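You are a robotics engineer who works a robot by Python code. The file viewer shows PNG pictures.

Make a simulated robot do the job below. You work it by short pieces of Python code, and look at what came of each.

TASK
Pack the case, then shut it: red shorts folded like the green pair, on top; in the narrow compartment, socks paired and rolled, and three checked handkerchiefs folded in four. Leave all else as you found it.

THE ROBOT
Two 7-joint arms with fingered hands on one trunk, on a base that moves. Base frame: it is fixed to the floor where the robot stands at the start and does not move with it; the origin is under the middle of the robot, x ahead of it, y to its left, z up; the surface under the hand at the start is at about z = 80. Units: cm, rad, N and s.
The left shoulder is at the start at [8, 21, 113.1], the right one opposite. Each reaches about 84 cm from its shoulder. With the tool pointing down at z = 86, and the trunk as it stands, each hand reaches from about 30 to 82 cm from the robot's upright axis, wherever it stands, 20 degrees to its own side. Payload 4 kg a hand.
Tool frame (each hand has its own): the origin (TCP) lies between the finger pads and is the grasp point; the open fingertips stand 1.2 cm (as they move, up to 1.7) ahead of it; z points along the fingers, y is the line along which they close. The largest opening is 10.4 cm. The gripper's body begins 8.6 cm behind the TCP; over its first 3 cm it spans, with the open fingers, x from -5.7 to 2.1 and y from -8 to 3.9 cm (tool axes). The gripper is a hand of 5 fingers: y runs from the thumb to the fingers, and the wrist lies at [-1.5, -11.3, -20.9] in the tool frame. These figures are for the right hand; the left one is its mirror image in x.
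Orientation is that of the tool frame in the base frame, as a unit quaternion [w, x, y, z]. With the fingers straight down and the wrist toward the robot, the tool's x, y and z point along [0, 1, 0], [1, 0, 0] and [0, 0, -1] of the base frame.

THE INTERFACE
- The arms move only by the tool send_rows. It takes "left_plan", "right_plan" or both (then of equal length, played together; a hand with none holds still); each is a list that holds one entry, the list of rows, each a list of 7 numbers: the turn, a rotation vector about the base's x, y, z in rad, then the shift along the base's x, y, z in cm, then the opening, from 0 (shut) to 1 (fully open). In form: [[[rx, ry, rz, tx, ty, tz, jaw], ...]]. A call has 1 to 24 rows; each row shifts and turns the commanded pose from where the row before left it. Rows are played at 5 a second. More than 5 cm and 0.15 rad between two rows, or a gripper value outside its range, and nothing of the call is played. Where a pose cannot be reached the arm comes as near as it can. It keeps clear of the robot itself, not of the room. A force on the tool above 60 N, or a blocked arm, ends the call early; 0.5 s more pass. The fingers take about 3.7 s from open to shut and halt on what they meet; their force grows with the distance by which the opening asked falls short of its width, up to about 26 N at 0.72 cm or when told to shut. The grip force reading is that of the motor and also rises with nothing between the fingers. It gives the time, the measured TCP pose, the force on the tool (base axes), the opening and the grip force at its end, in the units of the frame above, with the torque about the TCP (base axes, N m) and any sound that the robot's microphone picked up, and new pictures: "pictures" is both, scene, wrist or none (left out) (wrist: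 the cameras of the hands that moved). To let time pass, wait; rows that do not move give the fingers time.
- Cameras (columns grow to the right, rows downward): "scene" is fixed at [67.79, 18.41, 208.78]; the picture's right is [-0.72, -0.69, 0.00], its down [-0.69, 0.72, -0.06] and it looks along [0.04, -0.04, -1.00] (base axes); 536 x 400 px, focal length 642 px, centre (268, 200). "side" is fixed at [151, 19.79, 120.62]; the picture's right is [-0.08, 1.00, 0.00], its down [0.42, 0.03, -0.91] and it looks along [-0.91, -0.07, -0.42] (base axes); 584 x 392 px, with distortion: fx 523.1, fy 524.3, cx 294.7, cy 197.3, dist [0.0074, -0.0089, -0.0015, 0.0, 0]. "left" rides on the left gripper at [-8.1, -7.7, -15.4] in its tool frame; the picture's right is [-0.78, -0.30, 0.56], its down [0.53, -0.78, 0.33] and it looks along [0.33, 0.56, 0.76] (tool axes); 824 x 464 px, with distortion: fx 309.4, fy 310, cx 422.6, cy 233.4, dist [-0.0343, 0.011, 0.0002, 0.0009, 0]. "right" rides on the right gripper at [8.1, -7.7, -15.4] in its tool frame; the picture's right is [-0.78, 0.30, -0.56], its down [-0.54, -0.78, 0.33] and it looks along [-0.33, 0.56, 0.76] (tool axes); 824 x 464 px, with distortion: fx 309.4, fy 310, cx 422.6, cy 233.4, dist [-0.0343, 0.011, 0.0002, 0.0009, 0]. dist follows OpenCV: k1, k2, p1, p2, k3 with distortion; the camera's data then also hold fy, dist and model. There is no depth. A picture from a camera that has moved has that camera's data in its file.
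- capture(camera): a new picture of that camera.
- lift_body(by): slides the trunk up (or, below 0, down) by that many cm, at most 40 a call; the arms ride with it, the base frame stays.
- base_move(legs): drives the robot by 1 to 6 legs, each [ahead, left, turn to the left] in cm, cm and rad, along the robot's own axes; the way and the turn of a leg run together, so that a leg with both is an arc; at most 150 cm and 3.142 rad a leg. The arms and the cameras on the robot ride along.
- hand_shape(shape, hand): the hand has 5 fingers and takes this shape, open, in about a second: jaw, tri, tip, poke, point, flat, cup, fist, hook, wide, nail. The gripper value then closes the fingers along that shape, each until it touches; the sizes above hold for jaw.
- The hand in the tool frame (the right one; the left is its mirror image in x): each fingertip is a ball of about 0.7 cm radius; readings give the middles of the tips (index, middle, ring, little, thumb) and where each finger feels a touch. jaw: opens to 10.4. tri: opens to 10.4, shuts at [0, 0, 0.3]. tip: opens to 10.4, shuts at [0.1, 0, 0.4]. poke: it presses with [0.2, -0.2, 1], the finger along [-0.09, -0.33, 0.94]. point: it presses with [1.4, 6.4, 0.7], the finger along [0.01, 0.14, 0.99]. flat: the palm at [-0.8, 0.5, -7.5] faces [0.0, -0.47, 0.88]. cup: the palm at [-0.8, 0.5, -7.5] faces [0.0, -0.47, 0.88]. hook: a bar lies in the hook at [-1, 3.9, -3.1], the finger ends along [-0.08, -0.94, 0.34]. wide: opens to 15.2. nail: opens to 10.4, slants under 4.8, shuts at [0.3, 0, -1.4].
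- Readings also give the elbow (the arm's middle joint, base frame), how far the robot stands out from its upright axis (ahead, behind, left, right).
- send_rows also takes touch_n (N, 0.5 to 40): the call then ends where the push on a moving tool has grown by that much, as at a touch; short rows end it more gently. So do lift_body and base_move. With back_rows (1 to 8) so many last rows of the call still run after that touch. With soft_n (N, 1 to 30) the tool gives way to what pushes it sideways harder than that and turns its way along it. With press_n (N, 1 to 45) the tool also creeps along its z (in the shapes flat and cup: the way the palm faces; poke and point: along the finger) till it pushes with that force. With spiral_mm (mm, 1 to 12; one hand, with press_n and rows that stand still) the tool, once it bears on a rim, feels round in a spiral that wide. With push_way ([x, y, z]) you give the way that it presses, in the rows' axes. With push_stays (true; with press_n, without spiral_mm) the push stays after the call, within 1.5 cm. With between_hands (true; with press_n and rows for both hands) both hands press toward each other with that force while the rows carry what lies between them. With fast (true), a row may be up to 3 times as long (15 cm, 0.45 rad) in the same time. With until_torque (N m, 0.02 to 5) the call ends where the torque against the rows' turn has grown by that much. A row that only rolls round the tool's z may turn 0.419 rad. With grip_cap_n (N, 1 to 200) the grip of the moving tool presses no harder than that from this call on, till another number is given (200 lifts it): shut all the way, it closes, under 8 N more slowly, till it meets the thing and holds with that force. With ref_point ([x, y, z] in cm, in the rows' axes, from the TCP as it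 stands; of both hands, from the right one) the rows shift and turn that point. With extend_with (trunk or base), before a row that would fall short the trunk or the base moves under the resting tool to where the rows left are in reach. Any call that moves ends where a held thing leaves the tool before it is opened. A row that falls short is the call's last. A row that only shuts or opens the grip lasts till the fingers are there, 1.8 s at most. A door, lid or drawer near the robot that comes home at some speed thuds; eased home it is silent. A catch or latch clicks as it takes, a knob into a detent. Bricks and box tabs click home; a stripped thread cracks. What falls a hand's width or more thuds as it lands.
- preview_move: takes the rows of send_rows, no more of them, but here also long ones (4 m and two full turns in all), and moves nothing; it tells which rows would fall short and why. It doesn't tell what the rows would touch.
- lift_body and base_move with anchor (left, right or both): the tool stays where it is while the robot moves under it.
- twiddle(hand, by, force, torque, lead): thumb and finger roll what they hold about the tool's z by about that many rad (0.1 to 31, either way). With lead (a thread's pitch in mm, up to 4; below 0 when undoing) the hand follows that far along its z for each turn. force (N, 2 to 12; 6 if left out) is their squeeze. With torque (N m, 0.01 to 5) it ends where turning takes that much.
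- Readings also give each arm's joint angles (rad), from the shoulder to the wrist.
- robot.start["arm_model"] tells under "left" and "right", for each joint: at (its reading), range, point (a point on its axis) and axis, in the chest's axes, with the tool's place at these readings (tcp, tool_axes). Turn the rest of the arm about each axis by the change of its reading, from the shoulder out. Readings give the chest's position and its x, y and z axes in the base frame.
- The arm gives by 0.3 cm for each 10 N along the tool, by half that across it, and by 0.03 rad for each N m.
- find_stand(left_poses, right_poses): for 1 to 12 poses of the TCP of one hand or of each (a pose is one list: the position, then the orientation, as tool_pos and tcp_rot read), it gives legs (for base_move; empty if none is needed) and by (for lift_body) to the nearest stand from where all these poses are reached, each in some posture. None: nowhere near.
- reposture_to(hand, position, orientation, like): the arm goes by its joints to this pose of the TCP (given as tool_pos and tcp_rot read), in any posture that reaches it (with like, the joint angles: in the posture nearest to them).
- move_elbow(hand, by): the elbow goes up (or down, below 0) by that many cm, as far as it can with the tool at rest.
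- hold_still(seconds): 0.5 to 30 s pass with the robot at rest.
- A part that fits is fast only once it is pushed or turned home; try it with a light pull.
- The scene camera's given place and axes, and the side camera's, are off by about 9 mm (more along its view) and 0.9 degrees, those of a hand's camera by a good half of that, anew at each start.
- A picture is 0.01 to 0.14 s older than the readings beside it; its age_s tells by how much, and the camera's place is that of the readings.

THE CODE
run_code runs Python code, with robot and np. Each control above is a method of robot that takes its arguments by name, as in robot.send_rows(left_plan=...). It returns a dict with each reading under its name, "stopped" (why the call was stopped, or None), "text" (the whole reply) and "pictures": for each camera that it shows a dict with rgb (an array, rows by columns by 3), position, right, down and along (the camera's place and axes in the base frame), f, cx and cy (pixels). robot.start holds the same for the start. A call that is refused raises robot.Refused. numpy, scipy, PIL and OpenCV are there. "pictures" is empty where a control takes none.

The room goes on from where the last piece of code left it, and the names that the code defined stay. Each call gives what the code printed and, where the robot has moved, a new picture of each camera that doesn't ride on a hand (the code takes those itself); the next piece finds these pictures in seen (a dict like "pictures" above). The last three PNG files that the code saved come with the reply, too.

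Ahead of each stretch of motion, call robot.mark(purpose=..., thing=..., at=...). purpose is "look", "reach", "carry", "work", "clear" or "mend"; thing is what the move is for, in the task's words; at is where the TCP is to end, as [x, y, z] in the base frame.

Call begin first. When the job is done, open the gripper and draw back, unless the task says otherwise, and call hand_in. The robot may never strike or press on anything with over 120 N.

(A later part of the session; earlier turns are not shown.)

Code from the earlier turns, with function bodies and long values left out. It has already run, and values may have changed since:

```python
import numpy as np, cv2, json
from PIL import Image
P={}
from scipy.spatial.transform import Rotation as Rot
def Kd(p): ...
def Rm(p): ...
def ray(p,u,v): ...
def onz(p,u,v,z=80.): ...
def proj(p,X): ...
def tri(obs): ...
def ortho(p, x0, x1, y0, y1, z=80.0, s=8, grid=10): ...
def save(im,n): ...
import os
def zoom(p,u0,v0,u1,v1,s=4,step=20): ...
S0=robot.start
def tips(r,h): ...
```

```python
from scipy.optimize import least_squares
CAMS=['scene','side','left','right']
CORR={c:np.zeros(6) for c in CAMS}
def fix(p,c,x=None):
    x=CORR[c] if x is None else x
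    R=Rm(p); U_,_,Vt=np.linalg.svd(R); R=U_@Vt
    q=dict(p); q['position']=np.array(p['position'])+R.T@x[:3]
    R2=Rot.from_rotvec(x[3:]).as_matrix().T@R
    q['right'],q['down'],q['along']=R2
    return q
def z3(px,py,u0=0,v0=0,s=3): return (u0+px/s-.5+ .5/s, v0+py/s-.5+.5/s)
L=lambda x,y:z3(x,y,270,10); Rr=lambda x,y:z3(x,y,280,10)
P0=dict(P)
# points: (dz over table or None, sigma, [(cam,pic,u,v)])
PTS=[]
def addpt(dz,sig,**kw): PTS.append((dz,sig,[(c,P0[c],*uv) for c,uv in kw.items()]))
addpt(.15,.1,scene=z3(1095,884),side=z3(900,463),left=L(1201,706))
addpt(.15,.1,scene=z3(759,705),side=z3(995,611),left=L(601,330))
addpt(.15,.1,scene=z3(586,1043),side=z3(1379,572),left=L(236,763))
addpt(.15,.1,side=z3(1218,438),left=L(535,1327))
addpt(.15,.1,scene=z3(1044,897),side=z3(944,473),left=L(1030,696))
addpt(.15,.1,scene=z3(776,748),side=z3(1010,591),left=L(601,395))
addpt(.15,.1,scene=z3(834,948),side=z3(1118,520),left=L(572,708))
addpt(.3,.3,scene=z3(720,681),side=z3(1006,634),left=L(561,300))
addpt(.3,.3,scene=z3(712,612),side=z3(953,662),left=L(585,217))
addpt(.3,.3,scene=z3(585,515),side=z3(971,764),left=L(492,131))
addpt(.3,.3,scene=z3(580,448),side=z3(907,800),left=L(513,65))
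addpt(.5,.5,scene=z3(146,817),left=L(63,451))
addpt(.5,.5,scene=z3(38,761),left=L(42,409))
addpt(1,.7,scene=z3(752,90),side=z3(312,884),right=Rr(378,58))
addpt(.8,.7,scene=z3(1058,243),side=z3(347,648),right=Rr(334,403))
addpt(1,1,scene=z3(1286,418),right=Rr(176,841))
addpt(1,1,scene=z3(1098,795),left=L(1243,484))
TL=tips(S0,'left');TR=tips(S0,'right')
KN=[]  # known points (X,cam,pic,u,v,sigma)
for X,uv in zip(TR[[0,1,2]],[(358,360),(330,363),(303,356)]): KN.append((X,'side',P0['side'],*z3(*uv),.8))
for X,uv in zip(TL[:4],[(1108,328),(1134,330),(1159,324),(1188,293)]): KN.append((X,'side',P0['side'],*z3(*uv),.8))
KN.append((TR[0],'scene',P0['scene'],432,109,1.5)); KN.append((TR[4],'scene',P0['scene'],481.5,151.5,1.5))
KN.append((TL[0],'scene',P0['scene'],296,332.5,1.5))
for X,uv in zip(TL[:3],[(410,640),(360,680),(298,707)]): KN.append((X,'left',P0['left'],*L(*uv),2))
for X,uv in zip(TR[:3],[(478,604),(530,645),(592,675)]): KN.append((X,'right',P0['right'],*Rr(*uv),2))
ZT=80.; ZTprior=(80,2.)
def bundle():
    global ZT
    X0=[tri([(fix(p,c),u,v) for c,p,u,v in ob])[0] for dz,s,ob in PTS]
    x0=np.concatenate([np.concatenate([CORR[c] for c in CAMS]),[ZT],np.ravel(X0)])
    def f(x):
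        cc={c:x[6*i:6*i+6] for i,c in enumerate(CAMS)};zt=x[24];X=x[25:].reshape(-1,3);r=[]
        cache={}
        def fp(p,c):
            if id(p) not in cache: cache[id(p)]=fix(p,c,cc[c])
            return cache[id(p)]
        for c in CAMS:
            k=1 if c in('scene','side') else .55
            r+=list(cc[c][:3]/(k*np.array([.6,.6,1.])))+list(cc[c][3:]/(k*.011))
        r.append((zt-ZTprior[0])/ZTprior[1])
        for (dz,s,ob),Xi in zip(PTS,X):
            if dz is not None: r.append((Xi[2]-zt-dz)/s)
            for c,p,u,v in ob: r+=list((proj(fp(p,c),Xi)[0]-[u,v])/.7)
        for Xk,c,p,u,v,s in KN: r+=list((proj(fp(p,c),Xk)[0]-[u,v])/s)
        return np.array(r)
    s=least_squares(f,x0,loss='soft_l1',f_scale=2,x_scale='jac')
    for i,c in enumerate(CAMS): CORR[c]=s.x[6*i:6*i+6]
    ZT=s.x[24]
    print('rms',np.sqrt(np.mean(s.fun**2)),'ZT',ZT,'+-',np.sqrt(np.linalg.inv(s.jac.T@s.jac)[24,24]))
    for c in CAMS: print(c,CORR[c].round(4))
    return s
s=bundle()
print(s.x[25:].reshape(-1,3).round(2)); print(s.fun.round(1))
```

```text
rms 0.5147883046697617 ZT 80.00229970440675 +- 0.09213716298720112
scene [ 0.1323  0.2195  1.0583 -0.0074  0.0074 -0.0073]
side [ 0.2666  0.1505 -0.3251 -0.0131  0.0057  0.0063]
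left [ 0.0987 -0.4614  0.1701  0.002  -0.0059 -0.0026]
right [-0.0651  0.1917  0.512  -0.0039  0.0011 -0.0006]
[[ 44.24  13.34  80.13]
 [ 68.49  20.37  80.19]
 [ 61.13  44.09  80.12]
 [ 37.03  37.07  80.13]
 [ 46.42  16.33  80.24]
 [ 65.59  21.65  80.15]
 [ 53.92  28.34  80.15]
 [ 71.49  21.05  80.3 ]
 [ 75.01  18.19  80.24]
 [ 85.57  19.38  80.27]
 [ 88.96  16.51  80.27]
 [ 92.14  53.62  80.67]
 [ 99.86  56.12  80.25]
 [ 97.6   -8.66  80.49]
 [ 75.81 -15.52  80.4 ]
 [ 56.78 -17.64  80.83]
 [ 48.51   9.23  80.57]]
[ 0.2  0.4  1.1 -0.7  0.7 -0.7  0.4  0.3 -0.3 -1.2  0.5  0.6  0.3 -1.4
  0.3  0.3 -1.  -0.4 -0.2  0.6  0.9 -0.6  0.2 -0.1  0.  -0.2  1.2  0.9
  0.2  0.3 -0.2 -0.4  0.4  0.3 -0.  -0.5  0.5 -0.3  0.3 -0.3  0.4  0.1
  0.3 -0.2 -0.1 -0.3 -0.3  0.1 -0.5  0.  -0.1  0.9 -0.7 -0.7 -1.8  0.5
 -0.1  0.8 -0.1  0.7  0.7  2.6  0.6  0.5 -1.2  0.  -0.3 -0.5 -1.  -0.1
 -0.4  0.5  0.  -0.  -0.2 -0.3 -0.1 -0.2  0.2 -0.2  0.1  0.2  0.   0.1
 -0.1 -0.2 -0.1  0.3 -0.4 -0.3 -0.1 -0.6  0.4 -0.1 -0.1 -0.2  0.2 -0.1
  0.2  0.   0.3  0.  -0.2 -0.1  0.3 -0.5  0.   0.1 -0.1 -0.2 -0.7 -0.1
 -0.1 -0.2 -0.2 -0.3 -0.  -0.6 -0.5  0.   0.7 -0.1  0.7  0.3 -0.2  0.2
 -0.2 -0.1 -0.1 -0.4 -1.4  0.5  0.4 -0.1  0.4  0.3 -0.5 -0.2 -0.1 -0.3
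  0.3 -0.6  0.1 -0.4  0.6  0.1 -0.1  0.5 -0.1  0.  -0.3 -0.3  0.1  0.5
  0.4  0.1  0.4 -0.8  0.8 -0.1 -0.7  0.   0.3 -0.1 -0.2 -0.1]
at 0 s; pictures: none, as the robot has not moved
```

```python
sc=fix(P['scene'],'scene')
a=onz(sc,*z3(1578,4));b=onz(sc,*z3(1022,1100)); print(a,b,np.arctan2(a[0]-b[0],-(a[1]-b[1])))
sd=fix(P['side'],'side')
a2=onz(sd,*z3(0,526));b2=onz(sd,*z3(1577,402)); print(a2,b2,np.arctan2(a2[0]-b2[0],-(a2[1]-b2[1])))
a3=onz(sc,*z3(385,0));b3=onz(sc,*z3(0,705)); print(a3,b3,np.arctan2(a3[0]-b3[0],-(a3[1]-b3[1])))
TH=0.292
RT=Rot.from_euler('z',TH).as_matrix()
toW=lambda p:np.array(p,float)@RT
toB=lambda p:np.array(p,float)@RT.T
print(toW(a),toW(b),toW(a2),toW(b2),toW(a3),toW(b3))
def W(p,c):
    q=fix(p,c)
    for k in ['position','right','down','along']: q[k]=toW(q[k])
    q['raw']=p;q['cam']=c
    return q
def cap(c): return W(robot.capture(camera=c)['pictures'][c],c)
save(ortho(W(P['scene'],'scene'),30,125,-85,65,s=10),'o1.png')
save(ortho(W(P['right'],'right'),30,160,-150,0,s=7),'o2.png')
rw=W(P['right'],'right')
for uv,z in [((547,134),80),((578,112),90),((578,112),92),((690,207),90),((690,207),92),((634,191),81)]: print(onz(rw,*uv,z))
```

```text
[ 61.97367201 -52.03039676  80.        ] [38.09275687 26.86077948 80.        ] 0.2939384714744976
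[ 59.48486736 -45.69017398  80.        ] [26.61007246 66.87958574 80.        ] 0.2841375024220855
[119.60152536   4.11381533  80.        ] [104.34959927  55.34776696  80.        ] 0.28933781546844406
[ 44.37243636 -67.66819859  80.        ] [44.21265518 14.75807311 80.        ] [ 43.81413081 -60.87990953  80.        ] [44.73617148 56.38838449 80.        ] [115.72303573 -30.48979085  80.        ] [115.86534518  22.96597401  80.        ]
[ 90.09463351 -71.23862314  80.        ]
[ 83.46846689 -64.50582265  90.        ]
[ 78.80183591 -59.99010106  92.        ]
[  82.6679501  -110.05781155   90.        ]
[  78.09239103 -100.35980432   92.        ]
[  90.08852441 -106.09731717   81.        ]
at 0 s; pictures: o1.png, o2.png
```

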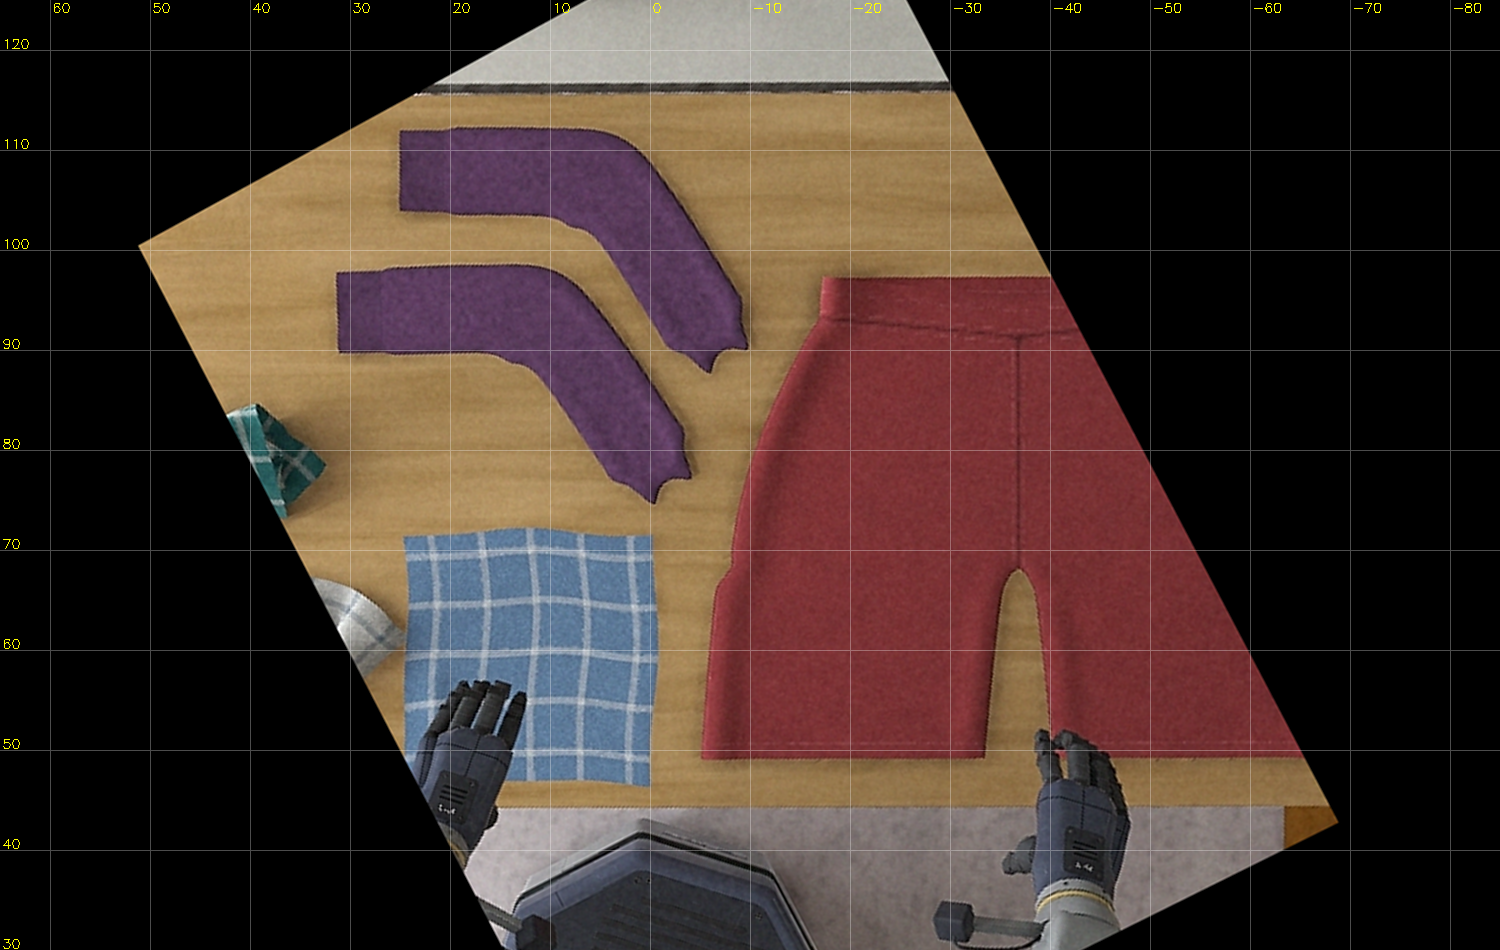

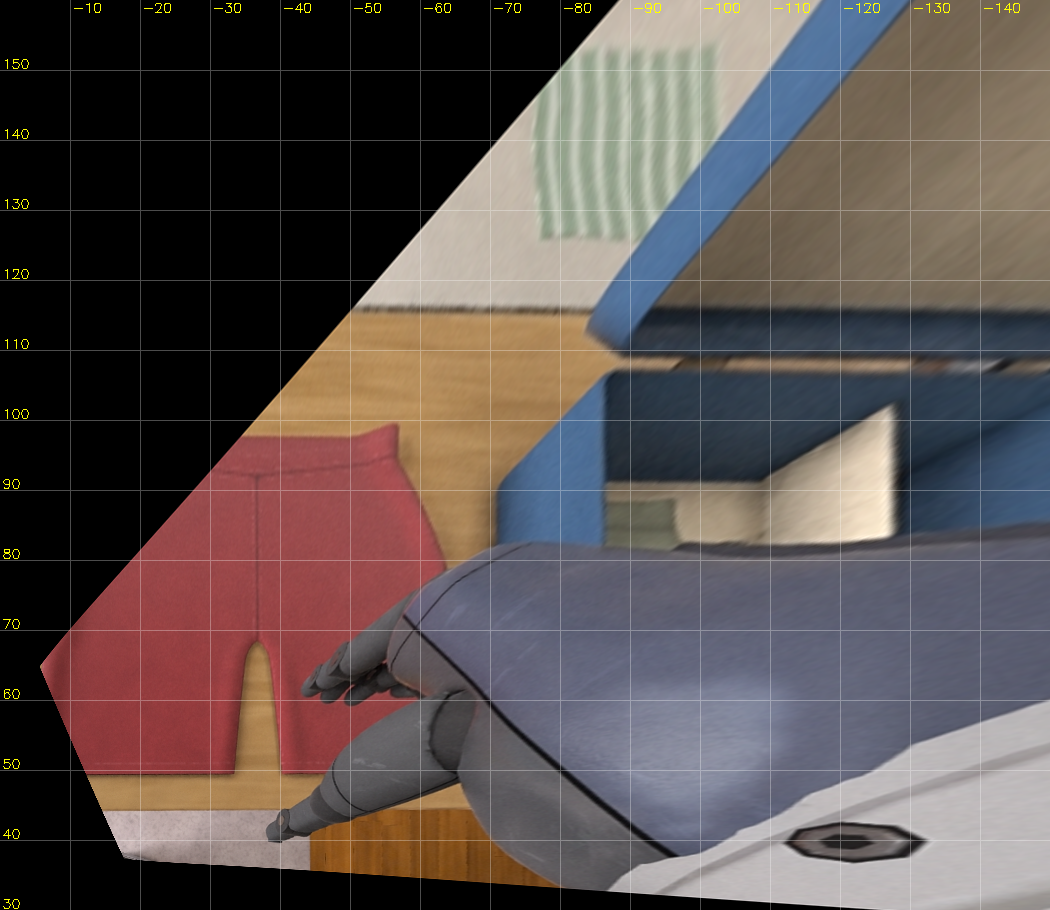

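```python
RTr=Rot.from_euler('z',TH)
D0=Rot.from_matrix(np.array([[0,1,0],[1,0,0],[0,0,-1.]]).T)
def ori(yaw=0,pitch=0,roll=0):
    # yaw about z (deg); pitch>0: fingers point toward tool +y (forward); roll>0: fingers point toward tool +x (left)
    return Rot.from_euler('z',yaw,degrees=True)*Rot.from_euler('y',-pitch,degrees=True)*Rot.from_euler('x',roll,degrees=True)*D0
ST=dict(robot.start)
def upd(r):
    for k,v in r.items():
        if k not in('pictures',): ST[k]=v
    return r
def pose(h,r=None):
    r=r or ST;q=r[h+'_tcp_rot']
    return toW(r[h+'_tool_pos']),RTr.inv()*Rot.from_quat([q[1],q[2],q[3],q[0]])
def quatB(R):
    q=(RTr*R).as_quat();return [float(q[3]),float(q[0]),float(q[1]),float(q[2])]
def basepose():
    x,y,a=ST['robot x, y, heading'];w=toW([x,y,0]);return np.array([w[0],w[1],a-TH])
def tipsW(h): return toW(tips(ST,h))
def show(hs=('left','right')):
    for h in hs:
        p,R=pose(h);M=R.as_matrix()
        print(h,'p',p.round(2),'y',M[:,1].round(2),'z',M[:,2].round(2),'open',ST[h+'_opening'],'grip',ST[h+'_grip_force'],'F',toW(ST[h+'_wrist_force']).round(1),'elb',toW(ST[h+'_elbow']).round(0),'q',np.round(ST[h+'_joint angles'],2))
    print('base',basepose().round(3),'chest z',ST['chest position'][2],'t',ST['t'],'stopped',ST.get('stopped'))
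JAW={'left':1.,'right':1.}
def interp(h,wps,step=4.,rstep=.13,start=None):
    # wps: list of (pos,R,jaw[,n]); None keeps. returns list of (pos,R,jaw)
    p,R=pose(h) if start is None else start[:2]
    j=JAW[h] if start is None else start[2];out=[]
    for w in wps:
        p1=p if w[0] is None else np.array(w[0],float);R1=R if w[1] is None else w[1];j1=j if w[2] is None else w[2]
        rv=(R1*R.inv()).as_rotvec()
        n=max(1,int(np.ceil(max(np.linalg.norm(p1-p)/step,np.linalg.norm(rv)/rstep)-1e-6)))
        if len(w)>3: n=max(n,w[3])
        for i in range(1,n+1):
            t=i/n;out.append((p+(p1-p)*t,Rot.from_rotvec(rv*t)*R,j+(j1-j)*t))
        p,R,j=p1,R1,j1
    return out
def torows(h,seq,start=None):
    p,R=pose(h) if start is None else start[:2];rows=[]
    for p1,R1,j in seq:
        rows.append([float(v) for v in [*toB((R1*R.inv()).as_rotvec()),*toB(p1-p),np.clip(j,0,1)]]);p,R=p1,R1
    return rows
def play(left=None,right=None,verbose=True,**kw):
    seqs={h:list(s) for h,s in(('left',left),('right',right)) if s is not None}
    n=max(len(s) for s in seqs.values())
    for s in seqs.values(): s+= [s[-1]]*(n-len(s))
    rows={h:torows(h,s) for h,s in seqs.items()}
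    k=int(np.ceil(n/24));m=int(np.ceil(n/k))
    for i in range(0,n,m):
        r=upd(robot.send_rows(**{h+'_plan':[rows[h][i:i+m]] for h in rows},**kw))
        for h in rows: JAW[h]=rows[h][i:i+m][-1][6]
        if r['stopped']: print('STOPPED',r['stopped']);break
    if verbose:
        ex=[l for l in r['text'].split('\n') if not any(l.startswith(k+':') for k in robot.start.keys())]
        if ex: print('|',' | '.join(ex))
        show(list(seqs))
    return r
def go(left=None,right=None,step=4.,rstep=.13,**kw):
    return play(left=interp('left',left,step,rstep) if left else None,right=interp('right',right,step,rstep) if right else None,**kw)
def prev(left=None,right=None):
    kw={}
    for h,w in(('left',left),('right',right)):
        if w: kw[h+'_plan']=[torows(h,interp(h,w,400,6))]
    r=robot.preview_move(**kw);print(r['text']);return r
def mark(purpose,thing,at): robot.mark(purpose=purpose,thing=thing,at=[float(v) for v in toB(at).round(1)])
def legto(U,V,hd=0.,frm=None):
    b=basepose() if frm is None else np.array(frm,float);d=np.array([U,V])-b[:2];a=b[2];dth=hd-a
    c,s=np.cos(a),np.sin(a);d=np.array([c*d[0]+s*d[1],-s*d[0]+c*d[1]])
    if abs(dth)>1e-4:
        A=np.array([[np.sin(dth),-(1-np.cos(dth))],[1-np.cos(dth),np.sin(dth)]])/dth;d=np.linalg.solve(A,d)
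    return [float(d[0]),float(d[1]),float(dth)]
def drive(U,V,hd=0.,**kw):
    r=upd(robot.base_move(legs=[legto(U,V,hd)],**kw));show();return r
# arm model
AM=robot.start['arm_model']
def fk(h,q):
    m=AM[h];R=np.eye(3);t=np.zeros(3);pts=[];axs=[]
    for i in range(7):
        a=np.array(m['axis'][i]);a=a/np.linalg.norm(a);p=np.array(m['point'][i])
        pts.append(R@p+t);axs.append(R@a)
        Ri=cv2.Rodrigues(a*(q[i]-m['at'][i]))[0]
        t=R@(p-Ri@p)+t;R=R@Ri
    return R@np.array(m['tcp'])+t,R@np.array(m['tool_axes']).T,np.array(pts),np.array(axs)
def ik(h,p,R,q0,it=60,pull=0.02):
    lo,hi=np.array(AM[h]['range']).T;q=np.array(q0,float);mid=(lo+hi)/2
    for k in range(it):
        pp,RR,pts,axs=fk(h,q)
        e=np.r_[(p-pp)/20,cv2.Rodrigues(R@RR.T)[0].ravel()]
        J=np.vstack([np.cross(axs,pp-pts).T/20,axs.T])
        free=np.ones(7)
        for _ in range(2):
            Jf=J*free;Ji=Jf.T@np.linalg.inv(Jf@Jf.T+1e-3*np.eye(6))
            g=-pull*10*((q-mid)/((hi-lo)/2))**5*(k<it-8)
            dq=Ji@e+(np.eye(7)-Ji@Jf)@(g*free)
            bad=((q>=hi-.03)&(dq>0))|((q<=lo+.03)&(dq<0))
            if not bad.any():break
            free[bad]=0
        q=np.clip(q+dq/max(1,np.abs(dq).max()/.3),lo+.02,hi-.02)
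    pp,RR,pts,axs=fk(h,q)
    return q,np.linalg.norm(p-pp),np.linalg.norm(cv2.Rodrigues(R@RR.T)[0]),pts[3],np.min(np.minimum(q-lo,hi-q))
def chk(h,seq,base,zc,q0=None,pr=True):
    Rb=Rot.from_euler('z',base[2]);o=np.array([base[0],base[1],zc]);q=ST[h+'_joint angles'] if q0 is None else q0;res=[]
    for p,R,*_ in seq:
        q,ep,er,el,mg=ik(h,Rb.inv().apply(np.array(p,float)-o),(Rb.inv()*R).as_matrix(),q)
        el=Rb.apply(el)+o;res.append((ep,er,mg,el[2]))
        if pr: print(h,np.round(p,1),'err %.1f %.2f marg %.2f'%(ep,er,mg),'elb',el.round(0),q.round(2))
    return np.array(res)
show()
chk('right',[((62,-88,102),ori(-20)),((95,-54,81),ori(0)),((95,-19,83),ori(0))],(18,-30,0),113.6)
chk('left',[((52,-66,81),ori(-60)),((52,-7,83),ori(-60))],(18,-30,0),113.6)
print(legto(17,-37))
```

```text
left p [50.99 13.86 92.66] y [ 0.96 -0.29  0.  ] z [ 0.  0. -1.] open 10.37 grip 0.1 F [0. 0. 0.] elb [27. 36. 92.] q [ 1.16  0.85 -1.03  2.09  0.73 -1.71  0.38]
right p [ 47.38 -34.52  92.62] y [ 0.96 -0.29 -0.  ] z [-0.  0. -1.] open 10.37 grip 0.0 F [0. 0. 0.] elb [ 19. -28.  89.] q [ 0.01  0.7  -0.01  1.74  0.01 -1.79  0.01]
base [ 0.206 -0.114 -0.295] chest z 113.61 t 0.0 stopped None
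right [ 62 -88 102] err 0.0 0.00 marg 0.34 elb [ 31. -78. 102.] [ 1.35  1.23 -0.65  1.38  0.92 -1.67 -0.05]
right [ 95 -54  81] err 0.0 0.00 marg 0.19 elb [ 54. -57. 104.] [ 0.16  1.3  -0.83  0.23  0.79 -0.81  0.01]
right [ 95 -19  83] err 3.5 0.15 marg 0.02 elb [ 53. -40. 106.] [-0.45  1.38 -1.01  0.05  0.58 -0.72  0.72]
left [ 52 -66  81] err 0.0 0.00 marg 0.85 elb [ 47. -25.  99.] [-0.73  1.13 -1.1   0.89  0.64 -1.04  0.52]
left [52 -7 83] err 0.0 0.00 marg 0.22 elb [ 22.  18. 102.] [ 1.65  1.16 -1.75  2.08  1.52 -1.09 -0.68]
[22.11283110931265, -34.14088429244114, 0.295]
at 0 s; pictures: none, as the robot has not moved
```

```python
mark('reach','red shorts',(72,-52,93))
r=drive(18,-33,0)
pr1=cap('right');pl1=cap('left')
mark('look','green shorts in the case',(60,-86,102))
r=go(right=[((60,-86,102),ori(-15),None)])
pr2=cap('right')
save(pr1['rgb'],'a.png');save(cv2.resize(pr2['rgb'],None,fx=2,fy=2,interpolation=cv2.INTER_CUBIC),'b.png')
save(ortho(pr2,40,110,-135,-55,z=82,s=13),'c.png')
```

```text
left p [61.84 -4.48 92.66] y [ 1.    0.01 -0.  ] z [-0. -0. -1.] open 10.37 grip 0.1 F [0.7 1.2 0.4] elb [32.  9. 92.] q [ 1.16  0.85 -1.03  2.09  0.73 -1.71  0.38]
right p [ 72.6  -51.79  92.6 ] y [ 1.  0. -0.] z [-0. -0. -1.] open 10.37 grip 0.0 F [ 3.4 -1.  -1. ] elb [ 43. -54.  89.] q [ 0.01  0.7  -0.01  1.74  0.   -1.79  0.01]
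base [ 1.6797e+01 -3.2564e+01  1.0000e-02] chest z 113.61 t 3.0 stopped None
| right joints allow a turn about the tool's z of: [1.571, -1.571]
right p [ 59.93 -86.15 101.82] y [ 0.97 -0.26 -0.  ] z [-0.    0.01 -1.  ] open 10.37 grip 0.0 F [-0.3  0.4  1.2] elb [ 39. -74.  96.] q [ 0.99  1.03 -0.07  1.56  0.49 -2.   -0.32]
base [ 1.6797e+01 -3.2564e+01  1.0000e-02] chest z 113.58 t 6.0 stopped None
at 6 s; pictures: scene, side, a.png, b.png, c.png
```

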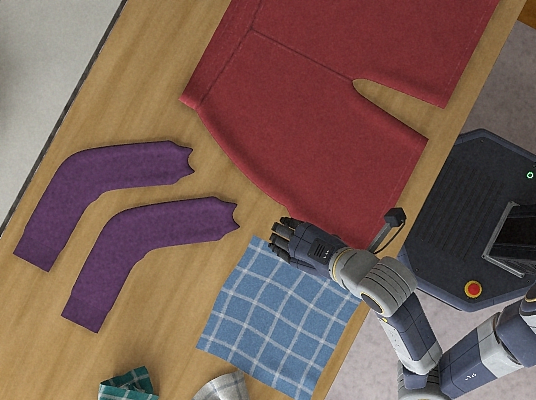

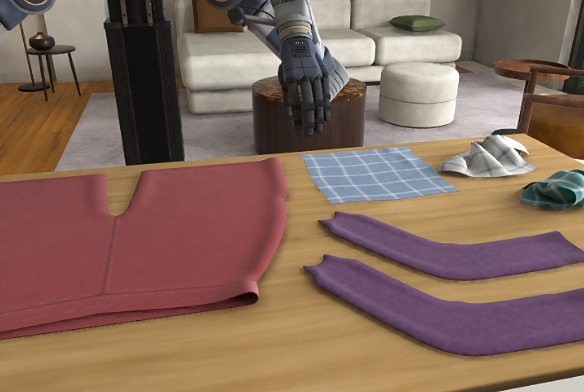

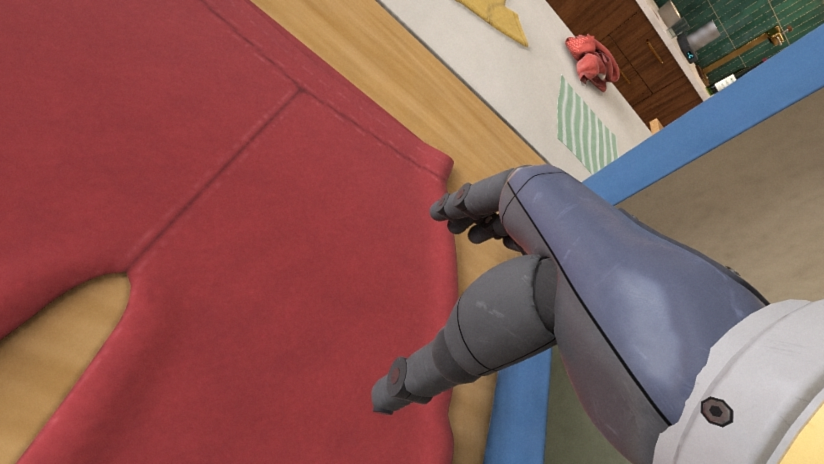

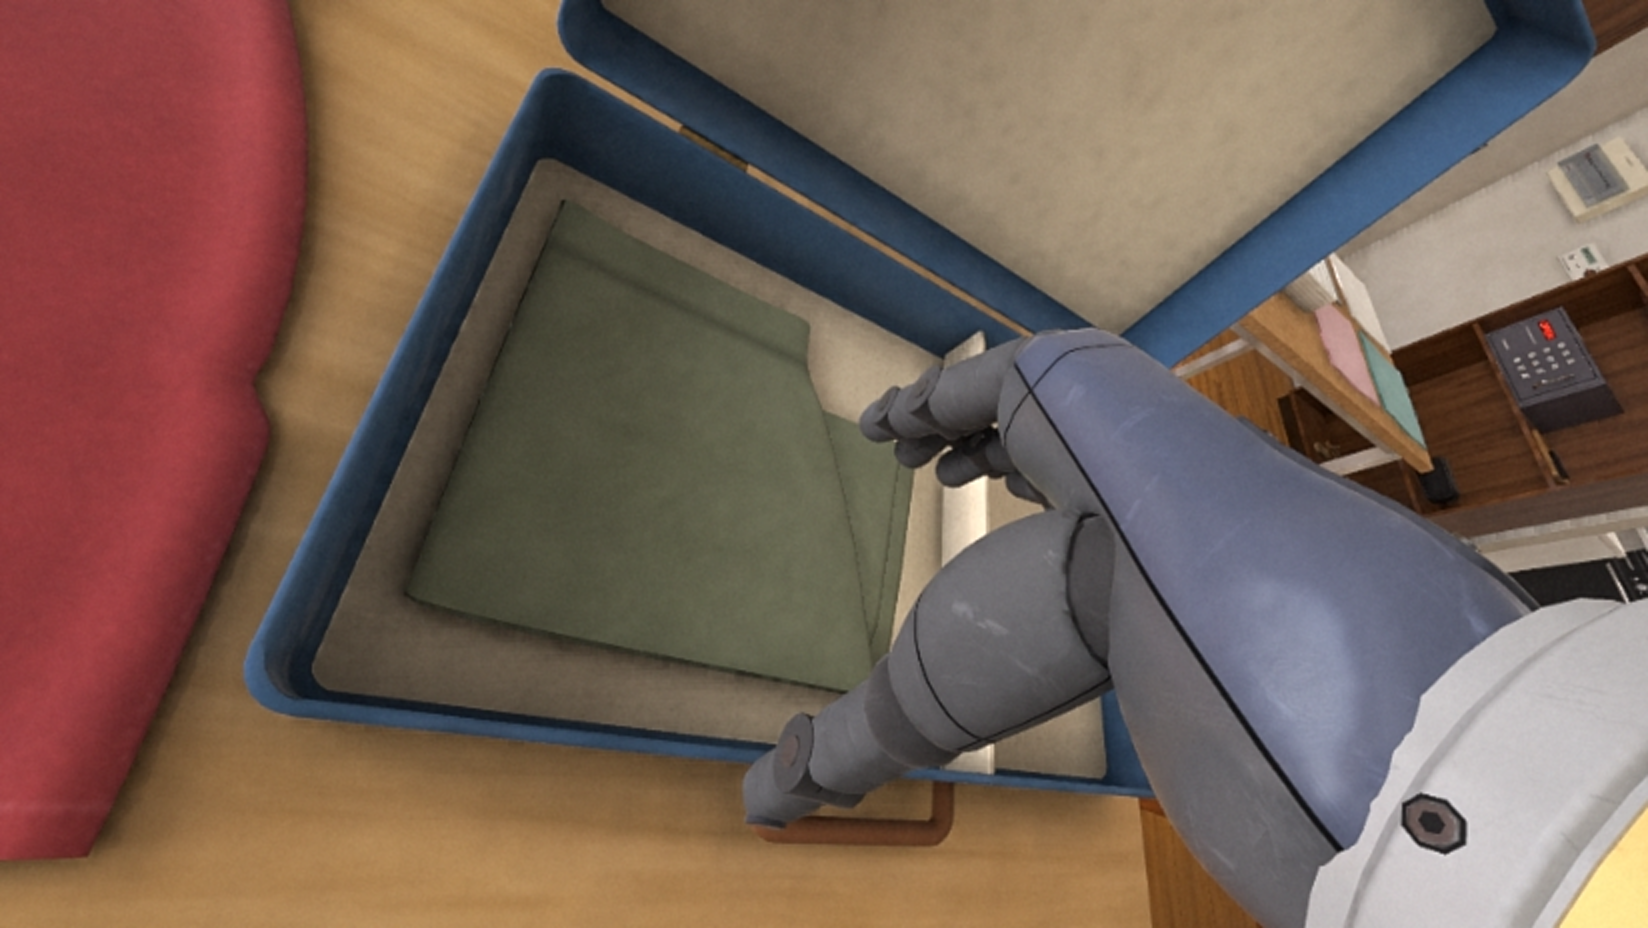

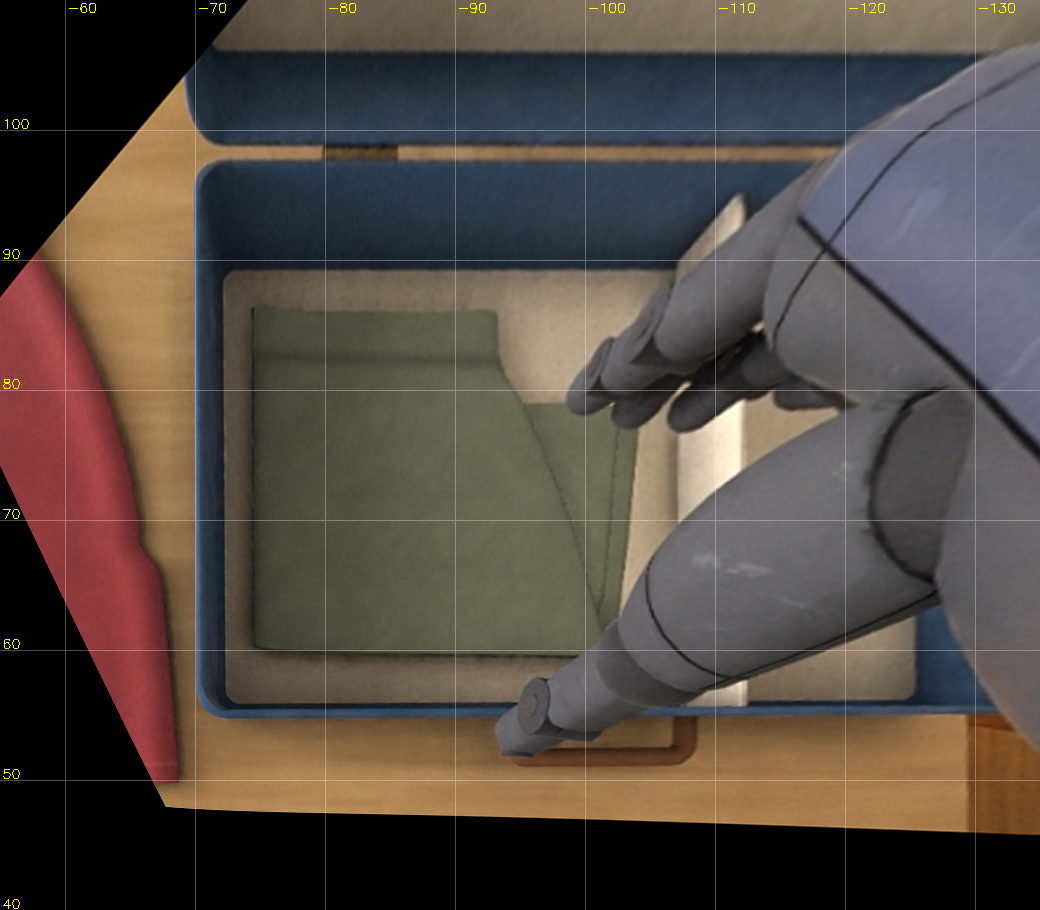

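```python
im=zoom(pr2,180,80,500,380,5,20).astype(float)
im=np.clip((im-30)*1.9,0,255).astype(np.uint8)
save(im,'a.png')
for nm,uv in dict(wl=(563,200),wr=(809,320),hem=(915,468),hemx=(822,410),fl=(405,594),fr=(850,692)).items():
    print(nm,[onz(pr2,uv[0]/2,uv[1]/2,z).round(1) for z in(81,82,83)])
for nm,uv in dict(floorBL=(535,160),floorFL=(312,685),floorFR=(1107,778),divB=(943,358),divF=(943,768)).items():
    print(nm,[onz(pr2,uv[0]/2,uv[1]/2,z).round(1) for z in(80.5,81)])
for nm,uv in dict(rimBL=(540,66),rimFL=(240,700),divTop=(984,333),divTopF=(992,772)).items():
    print(nm,[onz(pr2,uv[0]/2,uv[1]/2,z).round(1) for z in(87,88,89)])
rw=W(P['right'],'right')
print(tri([(rw,577,111),(pr2,270,33)]),tri([(rw,654.5,183.5),(pr2,491,166)]),tri([(rw,612,182),(pr2,404,160)]),tri([(rw,634.5,191.5),(pr2,471.5,179)]))
```

```text
wl [array([ 87.2, -74.4,  81. ]), array([ 86.3, -74.5,  82. ]), array([ 85.4, -74.5,  83. ])]
wr [array([ 87.2, -93.7,  81. ]), array([ 86.3, -93.2,  82. ]), array([ 85.4, -92.7,  83. ])]
hem [array([  77.8, -105.1,   81. ]), array([  77.2, -104.3,   82. ]), array([  76.5, -103.5,   83. ])]
hemx [array([ 79.6, -95.8,  81. ]), array([ 78.9, -95.3,  82. ]), array([ 78.2, -94.8,  83. ])]
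fl [array([ 60.4, -74.6,  81. ]), array([ 60.3, -74.7,  82. ]), array([ 60.1, -74.7,  83. ])]
fr [array([  59.6, -100.4,   81. ]), array([ 59.5, -99.7,  82. ]), array([ 59.4, -99.1,  83. ])]
floorBL [array([ 89.8, -71.9,  80.5]), array([ 89.3, -72. ,  81. ])]
floorFL [array([ 56. , -72.5,  80.5]), array([ 56. , -72.6,  81. ])]
floorFR [array([  56.3, -127.6,   80.5]), array([  56.3, -126.9,   81. ])]
divB [array([  90.8, -108.3,   80.5]), array([  90.3, -107.9,   81. ])]
divF [array([  55.7, -109.1,   80.5]), array([  55.7, -108.6,   81. ])]
rimBL [array([ 90.5, -70.9,  87. ]), array([ 89.3, -71.1,  88. ]), array([ 88.1, -71.3,  89. ])]
rimFL [array([ 55. , -71.5,  87. ]), array([ 55. , -71.7,  88. ]), array([ 55. , -71.9,  89. ])]
divTop [array([  89.1, -107.2,   87. ]), array([  88. , -106.1,   88. ]), array([  86.8, -105.1,   89. ])]
divTopF [array([  55.6, -107.2,   87. ]), array([  55.6, -106.2,   88. ]), array([  55.5, -105.2,   89. ])]
(array([ 90.45814861, -70.90802266,  87.02051035]), [array([-0.,  0.]), array([ 0. , -0.1])]) (array([  91.51905422, -108.99256738,   84.98839123]), [array([-0.1,  0.2]), array([ 0.1, -0.3])]) (array([ 87.10782049, -93.47864343,  81.18324751]), [array([-0.1,  0.5]), array([ 0.1, -0.7])]) (array([  91.23280652, -108.58146051,   80.21836747]), [array([-0.1,  0.4]), array([ 0.1, -0.6])])
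at 6 s; pictures: a.png
```

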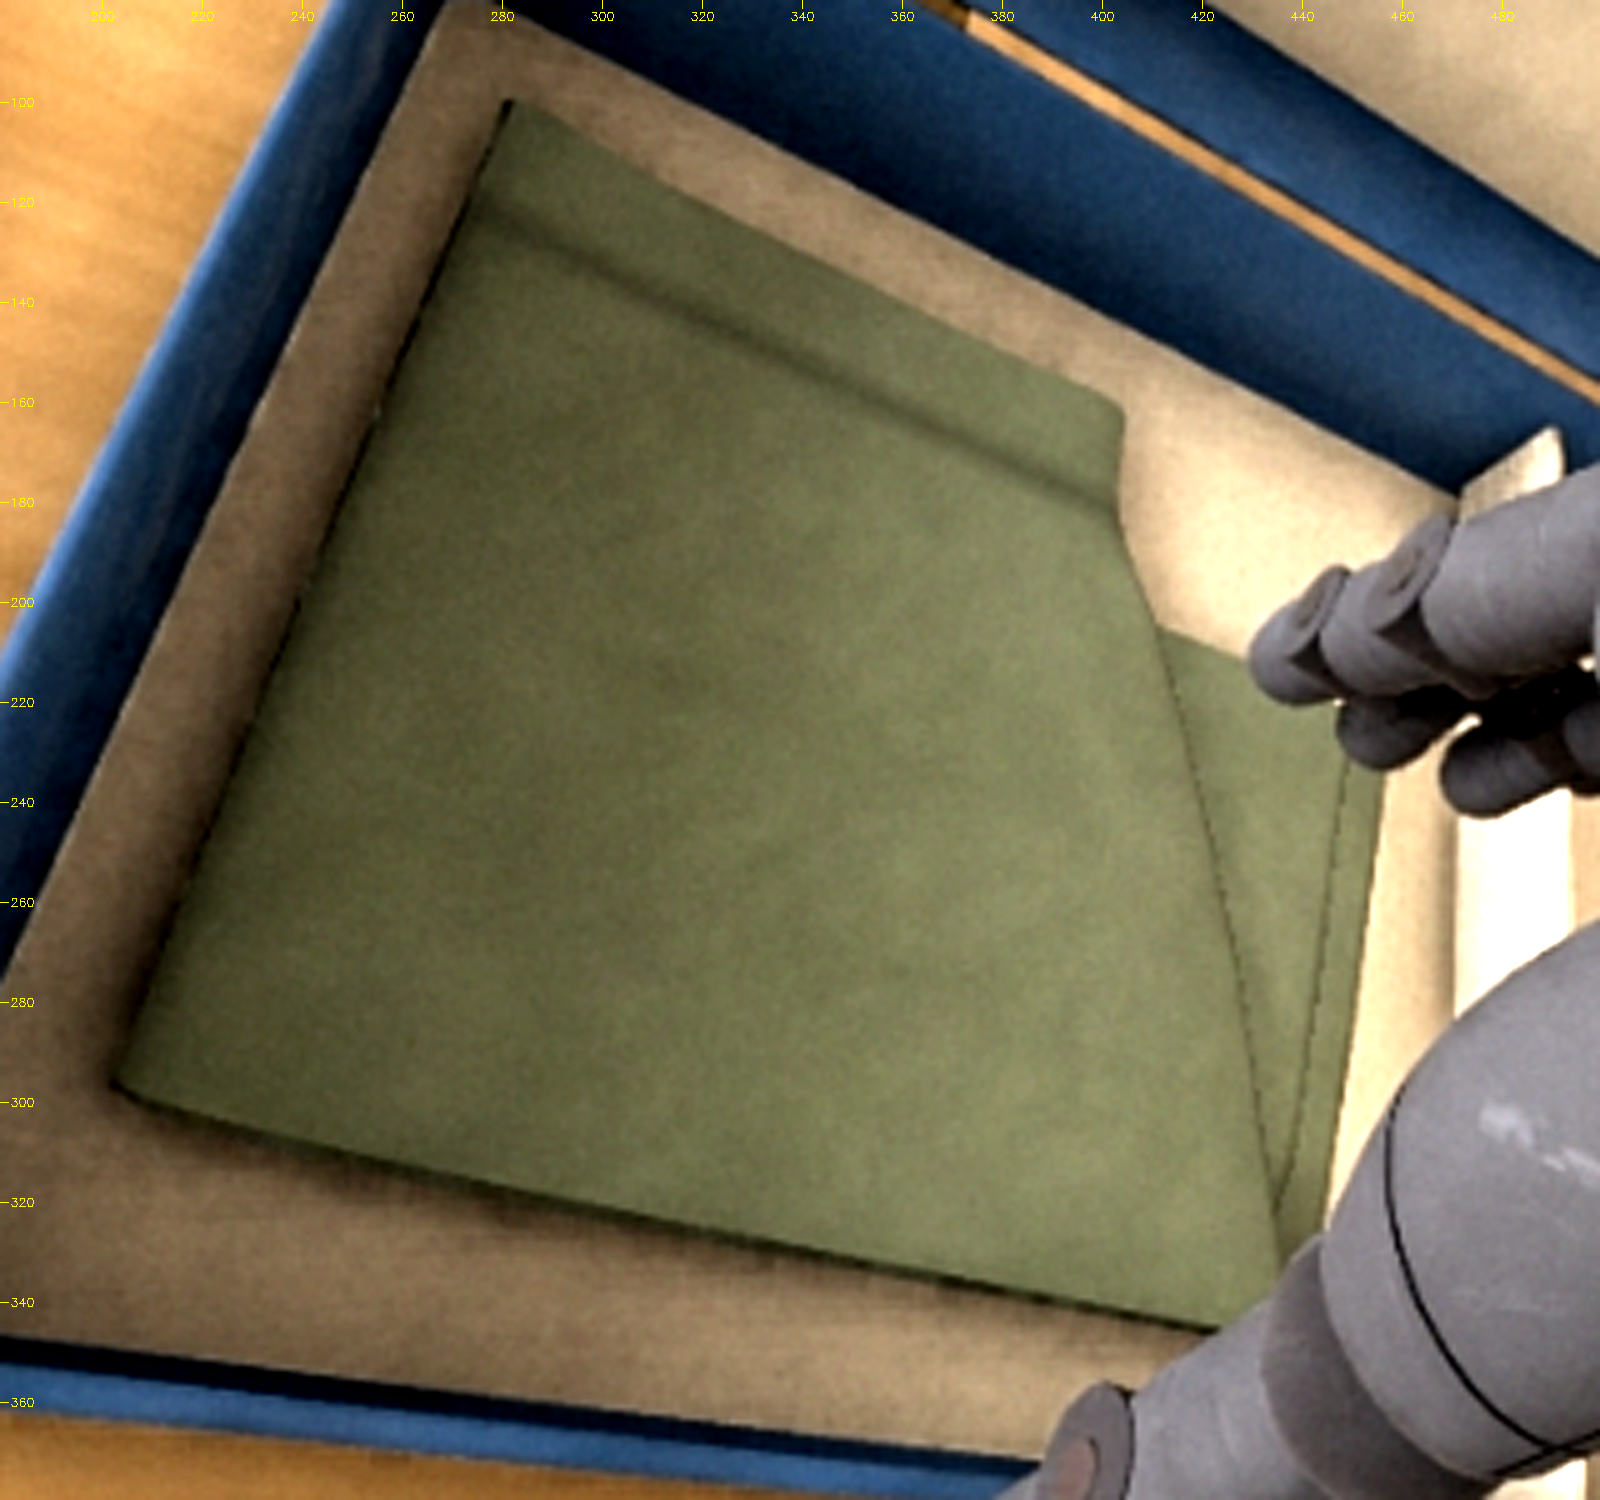

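```python
def segd(a,b,c,d):
    t=np.linspace(0,1,9)[:,None];A=a+(b-a)*t;B=c+(d-c)*t
    return np.linalg.norm(A[:,None]-B[None],axis=2).min()
def caps(h,q,base,zc):
    Rb=Rot.from_euler('z',base[2]).as_matrix();o=np.array([base[0],base[1],zc])
    p,R,pts,_=fk(h,q);w=lambda v:Rb@v+o;sx=-1 if h=='left' else 1
    T=lambda v:w(p+R@(np.array(v)*[sx,1,1]))
    return [(w(pts[1]),w(pts[3]),5.5),(w(pts[3]),w(pts[5]),5),(w(pts[5]),T([-1.5,-1,-7]),4.5),(T([-1.5,1,-7]),T([0,0,-1]),4),(T([8.1,-7.7,-15.4]),T([0,-7.7,-15.4]),2.5)]
def clear(qL,qR,base,zc):
    return min(segd(a,b,c,d)-r-s for a,b,r in caps('left',qL,base,zc) for c,d,s in caps('right',qR,base,zc))
def both(Lp,Rp,base,zc,qL=None,qR=None):
    Rb=Rot.from_euler('z',base[2]);o=np.array([base[0],base[1],zc]);out=[];qs=[]
    for h,(p,R),q0 in(('left',Lp,qL),('right',Rp,qR)):
        q,ep,er,el,mg=ik(h,Rb.inv().apply(np.array(p,float)-o),(Rb.inv()*R).as_matrix(),ST[h+'_joint angles'] if q0 is None else q0)
        out+=[ep,mg,el[2]+zc];qs.append(q)
    return np.round(out+[clear(*qs,base,zc)],2),qs
for hd in(0,-15,-30):
  for U,V in[(20,-10),(20,-20),(20,0),(24,-10)]:
    for zc in(113.6,):
        a,qs=both(((94.5,-18,81.5),ori(-70,0,25)),((53,-6.5,81.5),ori(65,0,0)),(U,V,np.radians(hd)),zc)
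        b,_=both(((94.5,-55,83),ori(-70,0,25)),((53,-67,83),ori(65,0,0)),(U,V-30,np.radians(hd)),zc,*qs)
        print(hd,U,V,zc,a,b)
```

```text
0 20 -10 113.6 [5.7000e-01 2.0000e-02 1.0527e+02 0.0000e+00 5.2000e-01 8.7470e+01
 8.6700e+00] [2.1000e+00 2.0000e-02 1.0566e+02 0.0000e+00 1.3000e-01 1.0093e+02
 2.0010e+01]
0 20 -20 113.6 [  0.     0.34 102.52   0.     0.69  90.22   6.23] [0.0000e+00 1.0000e-01 1.0513e+02 0.0000e+00 3.6000e-01 9.9300e+01
 2.1680e+01]
0 20 0 113.6 [3.2700e+00 2.0000e-02 1.0493e+02 0.0000e+00 2.8000e-01 8.3180e+01
 1.0150e+01] [5.6300e+00 2.0000e-02 1.0527e+02 0.0000e+00 9.0000e-02 9.5720e+01
 1.9210e+01]
0 24 -10 113.6 [  0.     0.46 102.1    0.     0.33  84.76  10.71] [0.0000e+00 4.0000e-02 1.0588e+02 0.0000e+00 3.4000e-01 9.2560e+01
 2.1680e+01]
-15 20 -10 113.6 [  0.     0.65 100.46   0.     0.72  90.51  10.41] [  0.     0.42 102.59   0.     0.63  97.43  21.68]
-15 20 -20 113.6 [ 0.    0.83 98.75  0.    0.79 92.76  6.75] [ 0.    0.75 99.78  0.    0.59 95.23 21.68]
-15 20 0 113.6 [  0.     0.18 104.15   0.     0.6   89.72  11.94] [1.6600e+00 2.0000e-02 1.0584e+02 0.0000e+00 5.5000e-01 9.9480e+01
 2.0720e+01]
-15 24 -10 113.6 [ 0.    0.92 98.64  0.    0.6  88.49 12.29] [  0.     0.74 100.15   0.     0.47  98.24  21.68]
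-30 20 -10 113.6 [ 0.    1.01 97.22  0.    0.8  92.94 10.15] [ 0.    0.88 98.66  0.    0.69 97.88 21.68]
-30 20 -20 113.6 [ 0.    0.92 95.56  0.    0.87 94.83  4.67] [ 0.    1.04 96.51  0.    0.75 95.95 21.68]
-30 20 0 113.6 [ 0.    0.76 99.5   0.    0.75 92.36 13.47] [  0.     0.49 102.01   0.     0.59  99.95  21.68]
-30 24 -10 113.6 [ 0.    1.05 95.55  0.    0.74 91.17 10.96] [ 0.    1.04 96.94  0.    0.69 97.72 21.68]
at 6 s; pictures: none, as the robot has not moved
```

```python
np.set_printoptions(suppress=True,linewidth=200)
for hd in(-10,-20,-30):
  for U,V in[(20,-24),(20,-30),(23,-22),(23,-28)]:
    for zc in(113.6,):
        a,qs=both(((94.5,-18,81.5),ori(-70,0,25)),((53,-6.5,81.5),ori(65,0,0)),(U,V,np.radians(hd)),zc)
        m,qs=both(((94.5,-37,97),ori(-70,0,25)),((53,-37,107),ori(65,0,0)),(U,V,np.radians(hd)),zc,*qs)
        b,_=both(((94.5,-55,83),ori(-70,0,25)),((53,-67,83),ori(65,0,0)),(U,V,np.radians(hd)),zc,*qs)
        print(hd,U,V,zc,a,m,b)
```

```text
-10 20 -24 113.6 [ 0.    0.75 99.34  0.    0.79 93.24  5.13] [  0.     0.4  109.7    0.     0.53 112.7   14.89] [  5.45   0.02 105.3    0.     0.4  100.57  19.99]
-10 20 -30 113.6 [ 0.    0.76 98.9   0.    0.85 95.31  2.31] [  0.     0.62 107.88   0.     0.54 113.66  15.  ] [  2.92   0.02 105.58   0.     0.39  99.38  20.14]
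-10 23 -22 113.6 [ 0.    0.93 98.22  0.    0.73 91.61  6.96] [  0.     0.58 108.37   0.     0.5  112.27  17.15] [  4.72   0.02 105.44   0.     0.31 101.09  20.5 ]
-10 23 -28 113.6 [ 0.    0.96 97.67  0.    0.79 93.9   3.75] [  0.     0.77 106.97   0.     0.49 113.59  17.16] [  2.11   0.02 105.78   0.     0.28  99.97  20.69]
-20 20 -24 113.6 [ 0.    0.97 97.32  0.    0.85 94.67  4.49] [  0.     0.75 107.05   0.     0.54 112.78  17.29] [  2.73   0.02 105.67   0.     0.52 100.98  20.58]
-20 20 -30 113.6 [ 0.    0.97 96.94  0.    0.92 96.71  1.39] [  0.     0.8  106.08   0.     0.55 113.36  16.72] [  0.47   0.02 106.04   0.     0.6   99.75  21.38]
-20 23 -22 113.6 [ 0.    1.07 96.24  0.    0.79 93.12  5.92] [  0.     0.79 106.4    0.     0.52 112.59  18.52] [  2.09   0.02 105.83   0.     0.5  101.43  20.98]
-20 23 -28 113.6 [ 0.    0.96 95.64  0.    0.86 95.23  2.69] [  0.     0.82 105.55   0.     0.55 113.38  18.46] [  0.     0.13 105.23   0.     0.57 100.19  21.68]
-30 20 -24 113.6 [ 0.    0.84 95.03  0.    0.91 95.97  2.34] [  0.     0.82 105.32   0.     0.53 112.71  18.43] [  0.31   0.02 106.09   0.     0.52 101.29  21.52]
-30 20 -30 113.6 [ 0.    0.74 94.5   0.    0.97 98.02 -1.53] [  0.     0.81 104.44   0.     0.56 113.06  15.08] [  0.     0.49 102.2    0.     0.6  100.08  21.68]
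-30 23 -22 113.6 [ 0.    0.8  93.7   0.    0.85 94.38  3.29] [  0.     0.81 104.92   0.     0.52 112.61  18.52] [  0.     0.14 105.21   0.     0.5  101.65  21.68]
-30 23 -28 113.6 [ 0.    0.7  92.79  0.    0.91 96.37 -0.96] [  0.     0.78 104.     0.     0.55 113.09  16.31] [  0.     0.61 101.43   0.     0.58 100.42  21.68]
at 6 s; pictures: none, as the robot has not moved
```

```python
mark('reach','red shorts, left edge',(53.2,-6.4,86))
r=drive(21,-15,np.radians(-20))
RL=ori(-72,0,25);RR=ori(72,0,0)
Lw=[((88,-15,94),ori(-55,0,15),.6),((93.4,-18.0,86.5),RL,.44)]
Rw=[((56,-45,98),ori(15),.7),((54,-15,92),ori(60),.5),((53.2,-6.4,86),RR,.44)]
prev(left=Lw,right=Rw)
```

```text
left p [72.97 -4.11 92.66] y [ 0.94 -0.34 -0.  ] z [-0. -0. -1.] open 10.37 grip 0.2 F [-0.6 -1.   0.2] elb [50. 19. 92.] q [ 1.16  0.85 -1.03  2.09  0.73 -1.71  0.38]
right p [ 43.09 -80.01 101.93] y [ 0.82 -0.57 -0.  ] z [-0.  0. -1.] open 10.37 grip 0.1 F [0.6 0.3 0.1] elb [ 27. -62.  96.] q [ 0.99  1.03 -0.07  1.56  0.49 -2.   -0.32]
base [ 21.443 -15.3    -0.344] chest z 113.58 t 8.0 stopped None
Traceback (most recent call last):
  File "code12", line 7, in <module>
    prev(left=Lw,right=Rw)
    ~~~~^^^^^^^^^^^^^^^^^^
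  File "code7", line 65, in prev
    r=robot.preview_move(**kw);print(r['text']);return r
Refused: give rows for one hand, or as many for the one as for the other
at 8 s; pictures: scene, side
```

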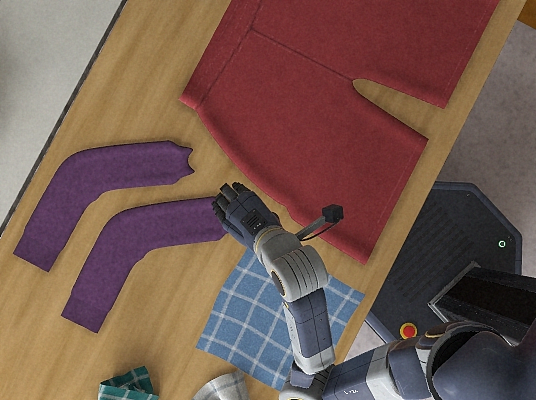

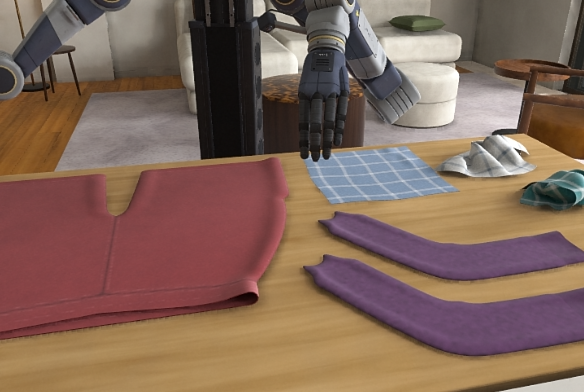

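```python
from scipy.interpolate import PchipInterpolator
from scipy.spatial.transform import Slerp
def smooth(h,wps,n=None,step=4.2,rstep=.13,start=None):
    p,R=pose(h) if start is None else start[:2];j=JAW[h] if start is None else start[2]
    Ps=[p];Rs=[R];Js=[j]
    for w in wps:
        Ps.append(Ps[-1] if w[0] is None else np.array(w[0],float));Rs.append(Rs[-1] if w[1] is None else w[1]);Js.append(Js[-1] if w[2] is None else w[2])
    c=[max(np.linalg.norm(Ps[i+1]-Ps[i])/step,(Rs[i+1]*Rs[i].inv()).magnitude()/rstep,.5) for i in range(len(wps))]
    t=np.r_[0,np.cumsum(c)];f=PchipInterpolator(t,np.array(Ps));sl=Slerp(t,Rot.concatenate(Rs))
    N=n or int(np.ceil(t[-1]))
    while True:
        ts=np.linspace(0,t[-1],N+1);pp=f(ts)
        if np.linalg.norm(np.diff(pp,axis=0),axis=1).max()<min(4.85,step*1.2) or n: break
        N+=1
    ts[-1]=t[-1]
    return [(pp[i],sl(ts[i]),float(np.interp(ts[i],t,Js))) for i in range(1,N+1)]
def plan(left=None,right=None,n=0,**kw):
    d={h:w for h,w in(('left',left),('right',right)) if w}
    N=max([n]+[len(smooth(h,w,**kw)) for h,w in d.items()])
    return {h:smooth(h,w,n=N,**kw) for h,w in d.items()}
def pv(pl):
    n=len(next(iter(pl.values())));idx=list(range(n)) if n<=24 else list(np.linspace(0,n-1,24).round().astype(int))
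    r=robot.preview_move(**{h+'_plan':[torows(h,[s[i] for i in idx])] for h,s in pl.items()});print(n,'rows:',r['text']);return r
pl=plan(left=Lw,right=Rw);r=pv(pl);print(r.keys())
```

```text
19 rows: every row is in reach
left fingertips at the last pose, as now bent (base frame): [[97.5, 4.6, 85.9], [98.8, 5.4, 86.5], [100.0, 6.1, 87.6], [100.3, 6.7, 90.0], [91.2, 14.5, 86.3]]
right fingertips at the last pose, as now bent (base frame): [[52.3, 15.0, 85.7], [54.1, 15.0, 85.6], [55.8, 15.0, 86.0], [57.2, 14.7, 87.9], [52.7, 3.2, 85.8]]
dict_keys(['stopped', 'text', 'every row is in reach', 'left fingertips at the last pose, as now bent (base frame)', 'right fingertips at the last pose, as now bent (base frame)', 'pictures'])
at 8 s; pictures: scene, side
```

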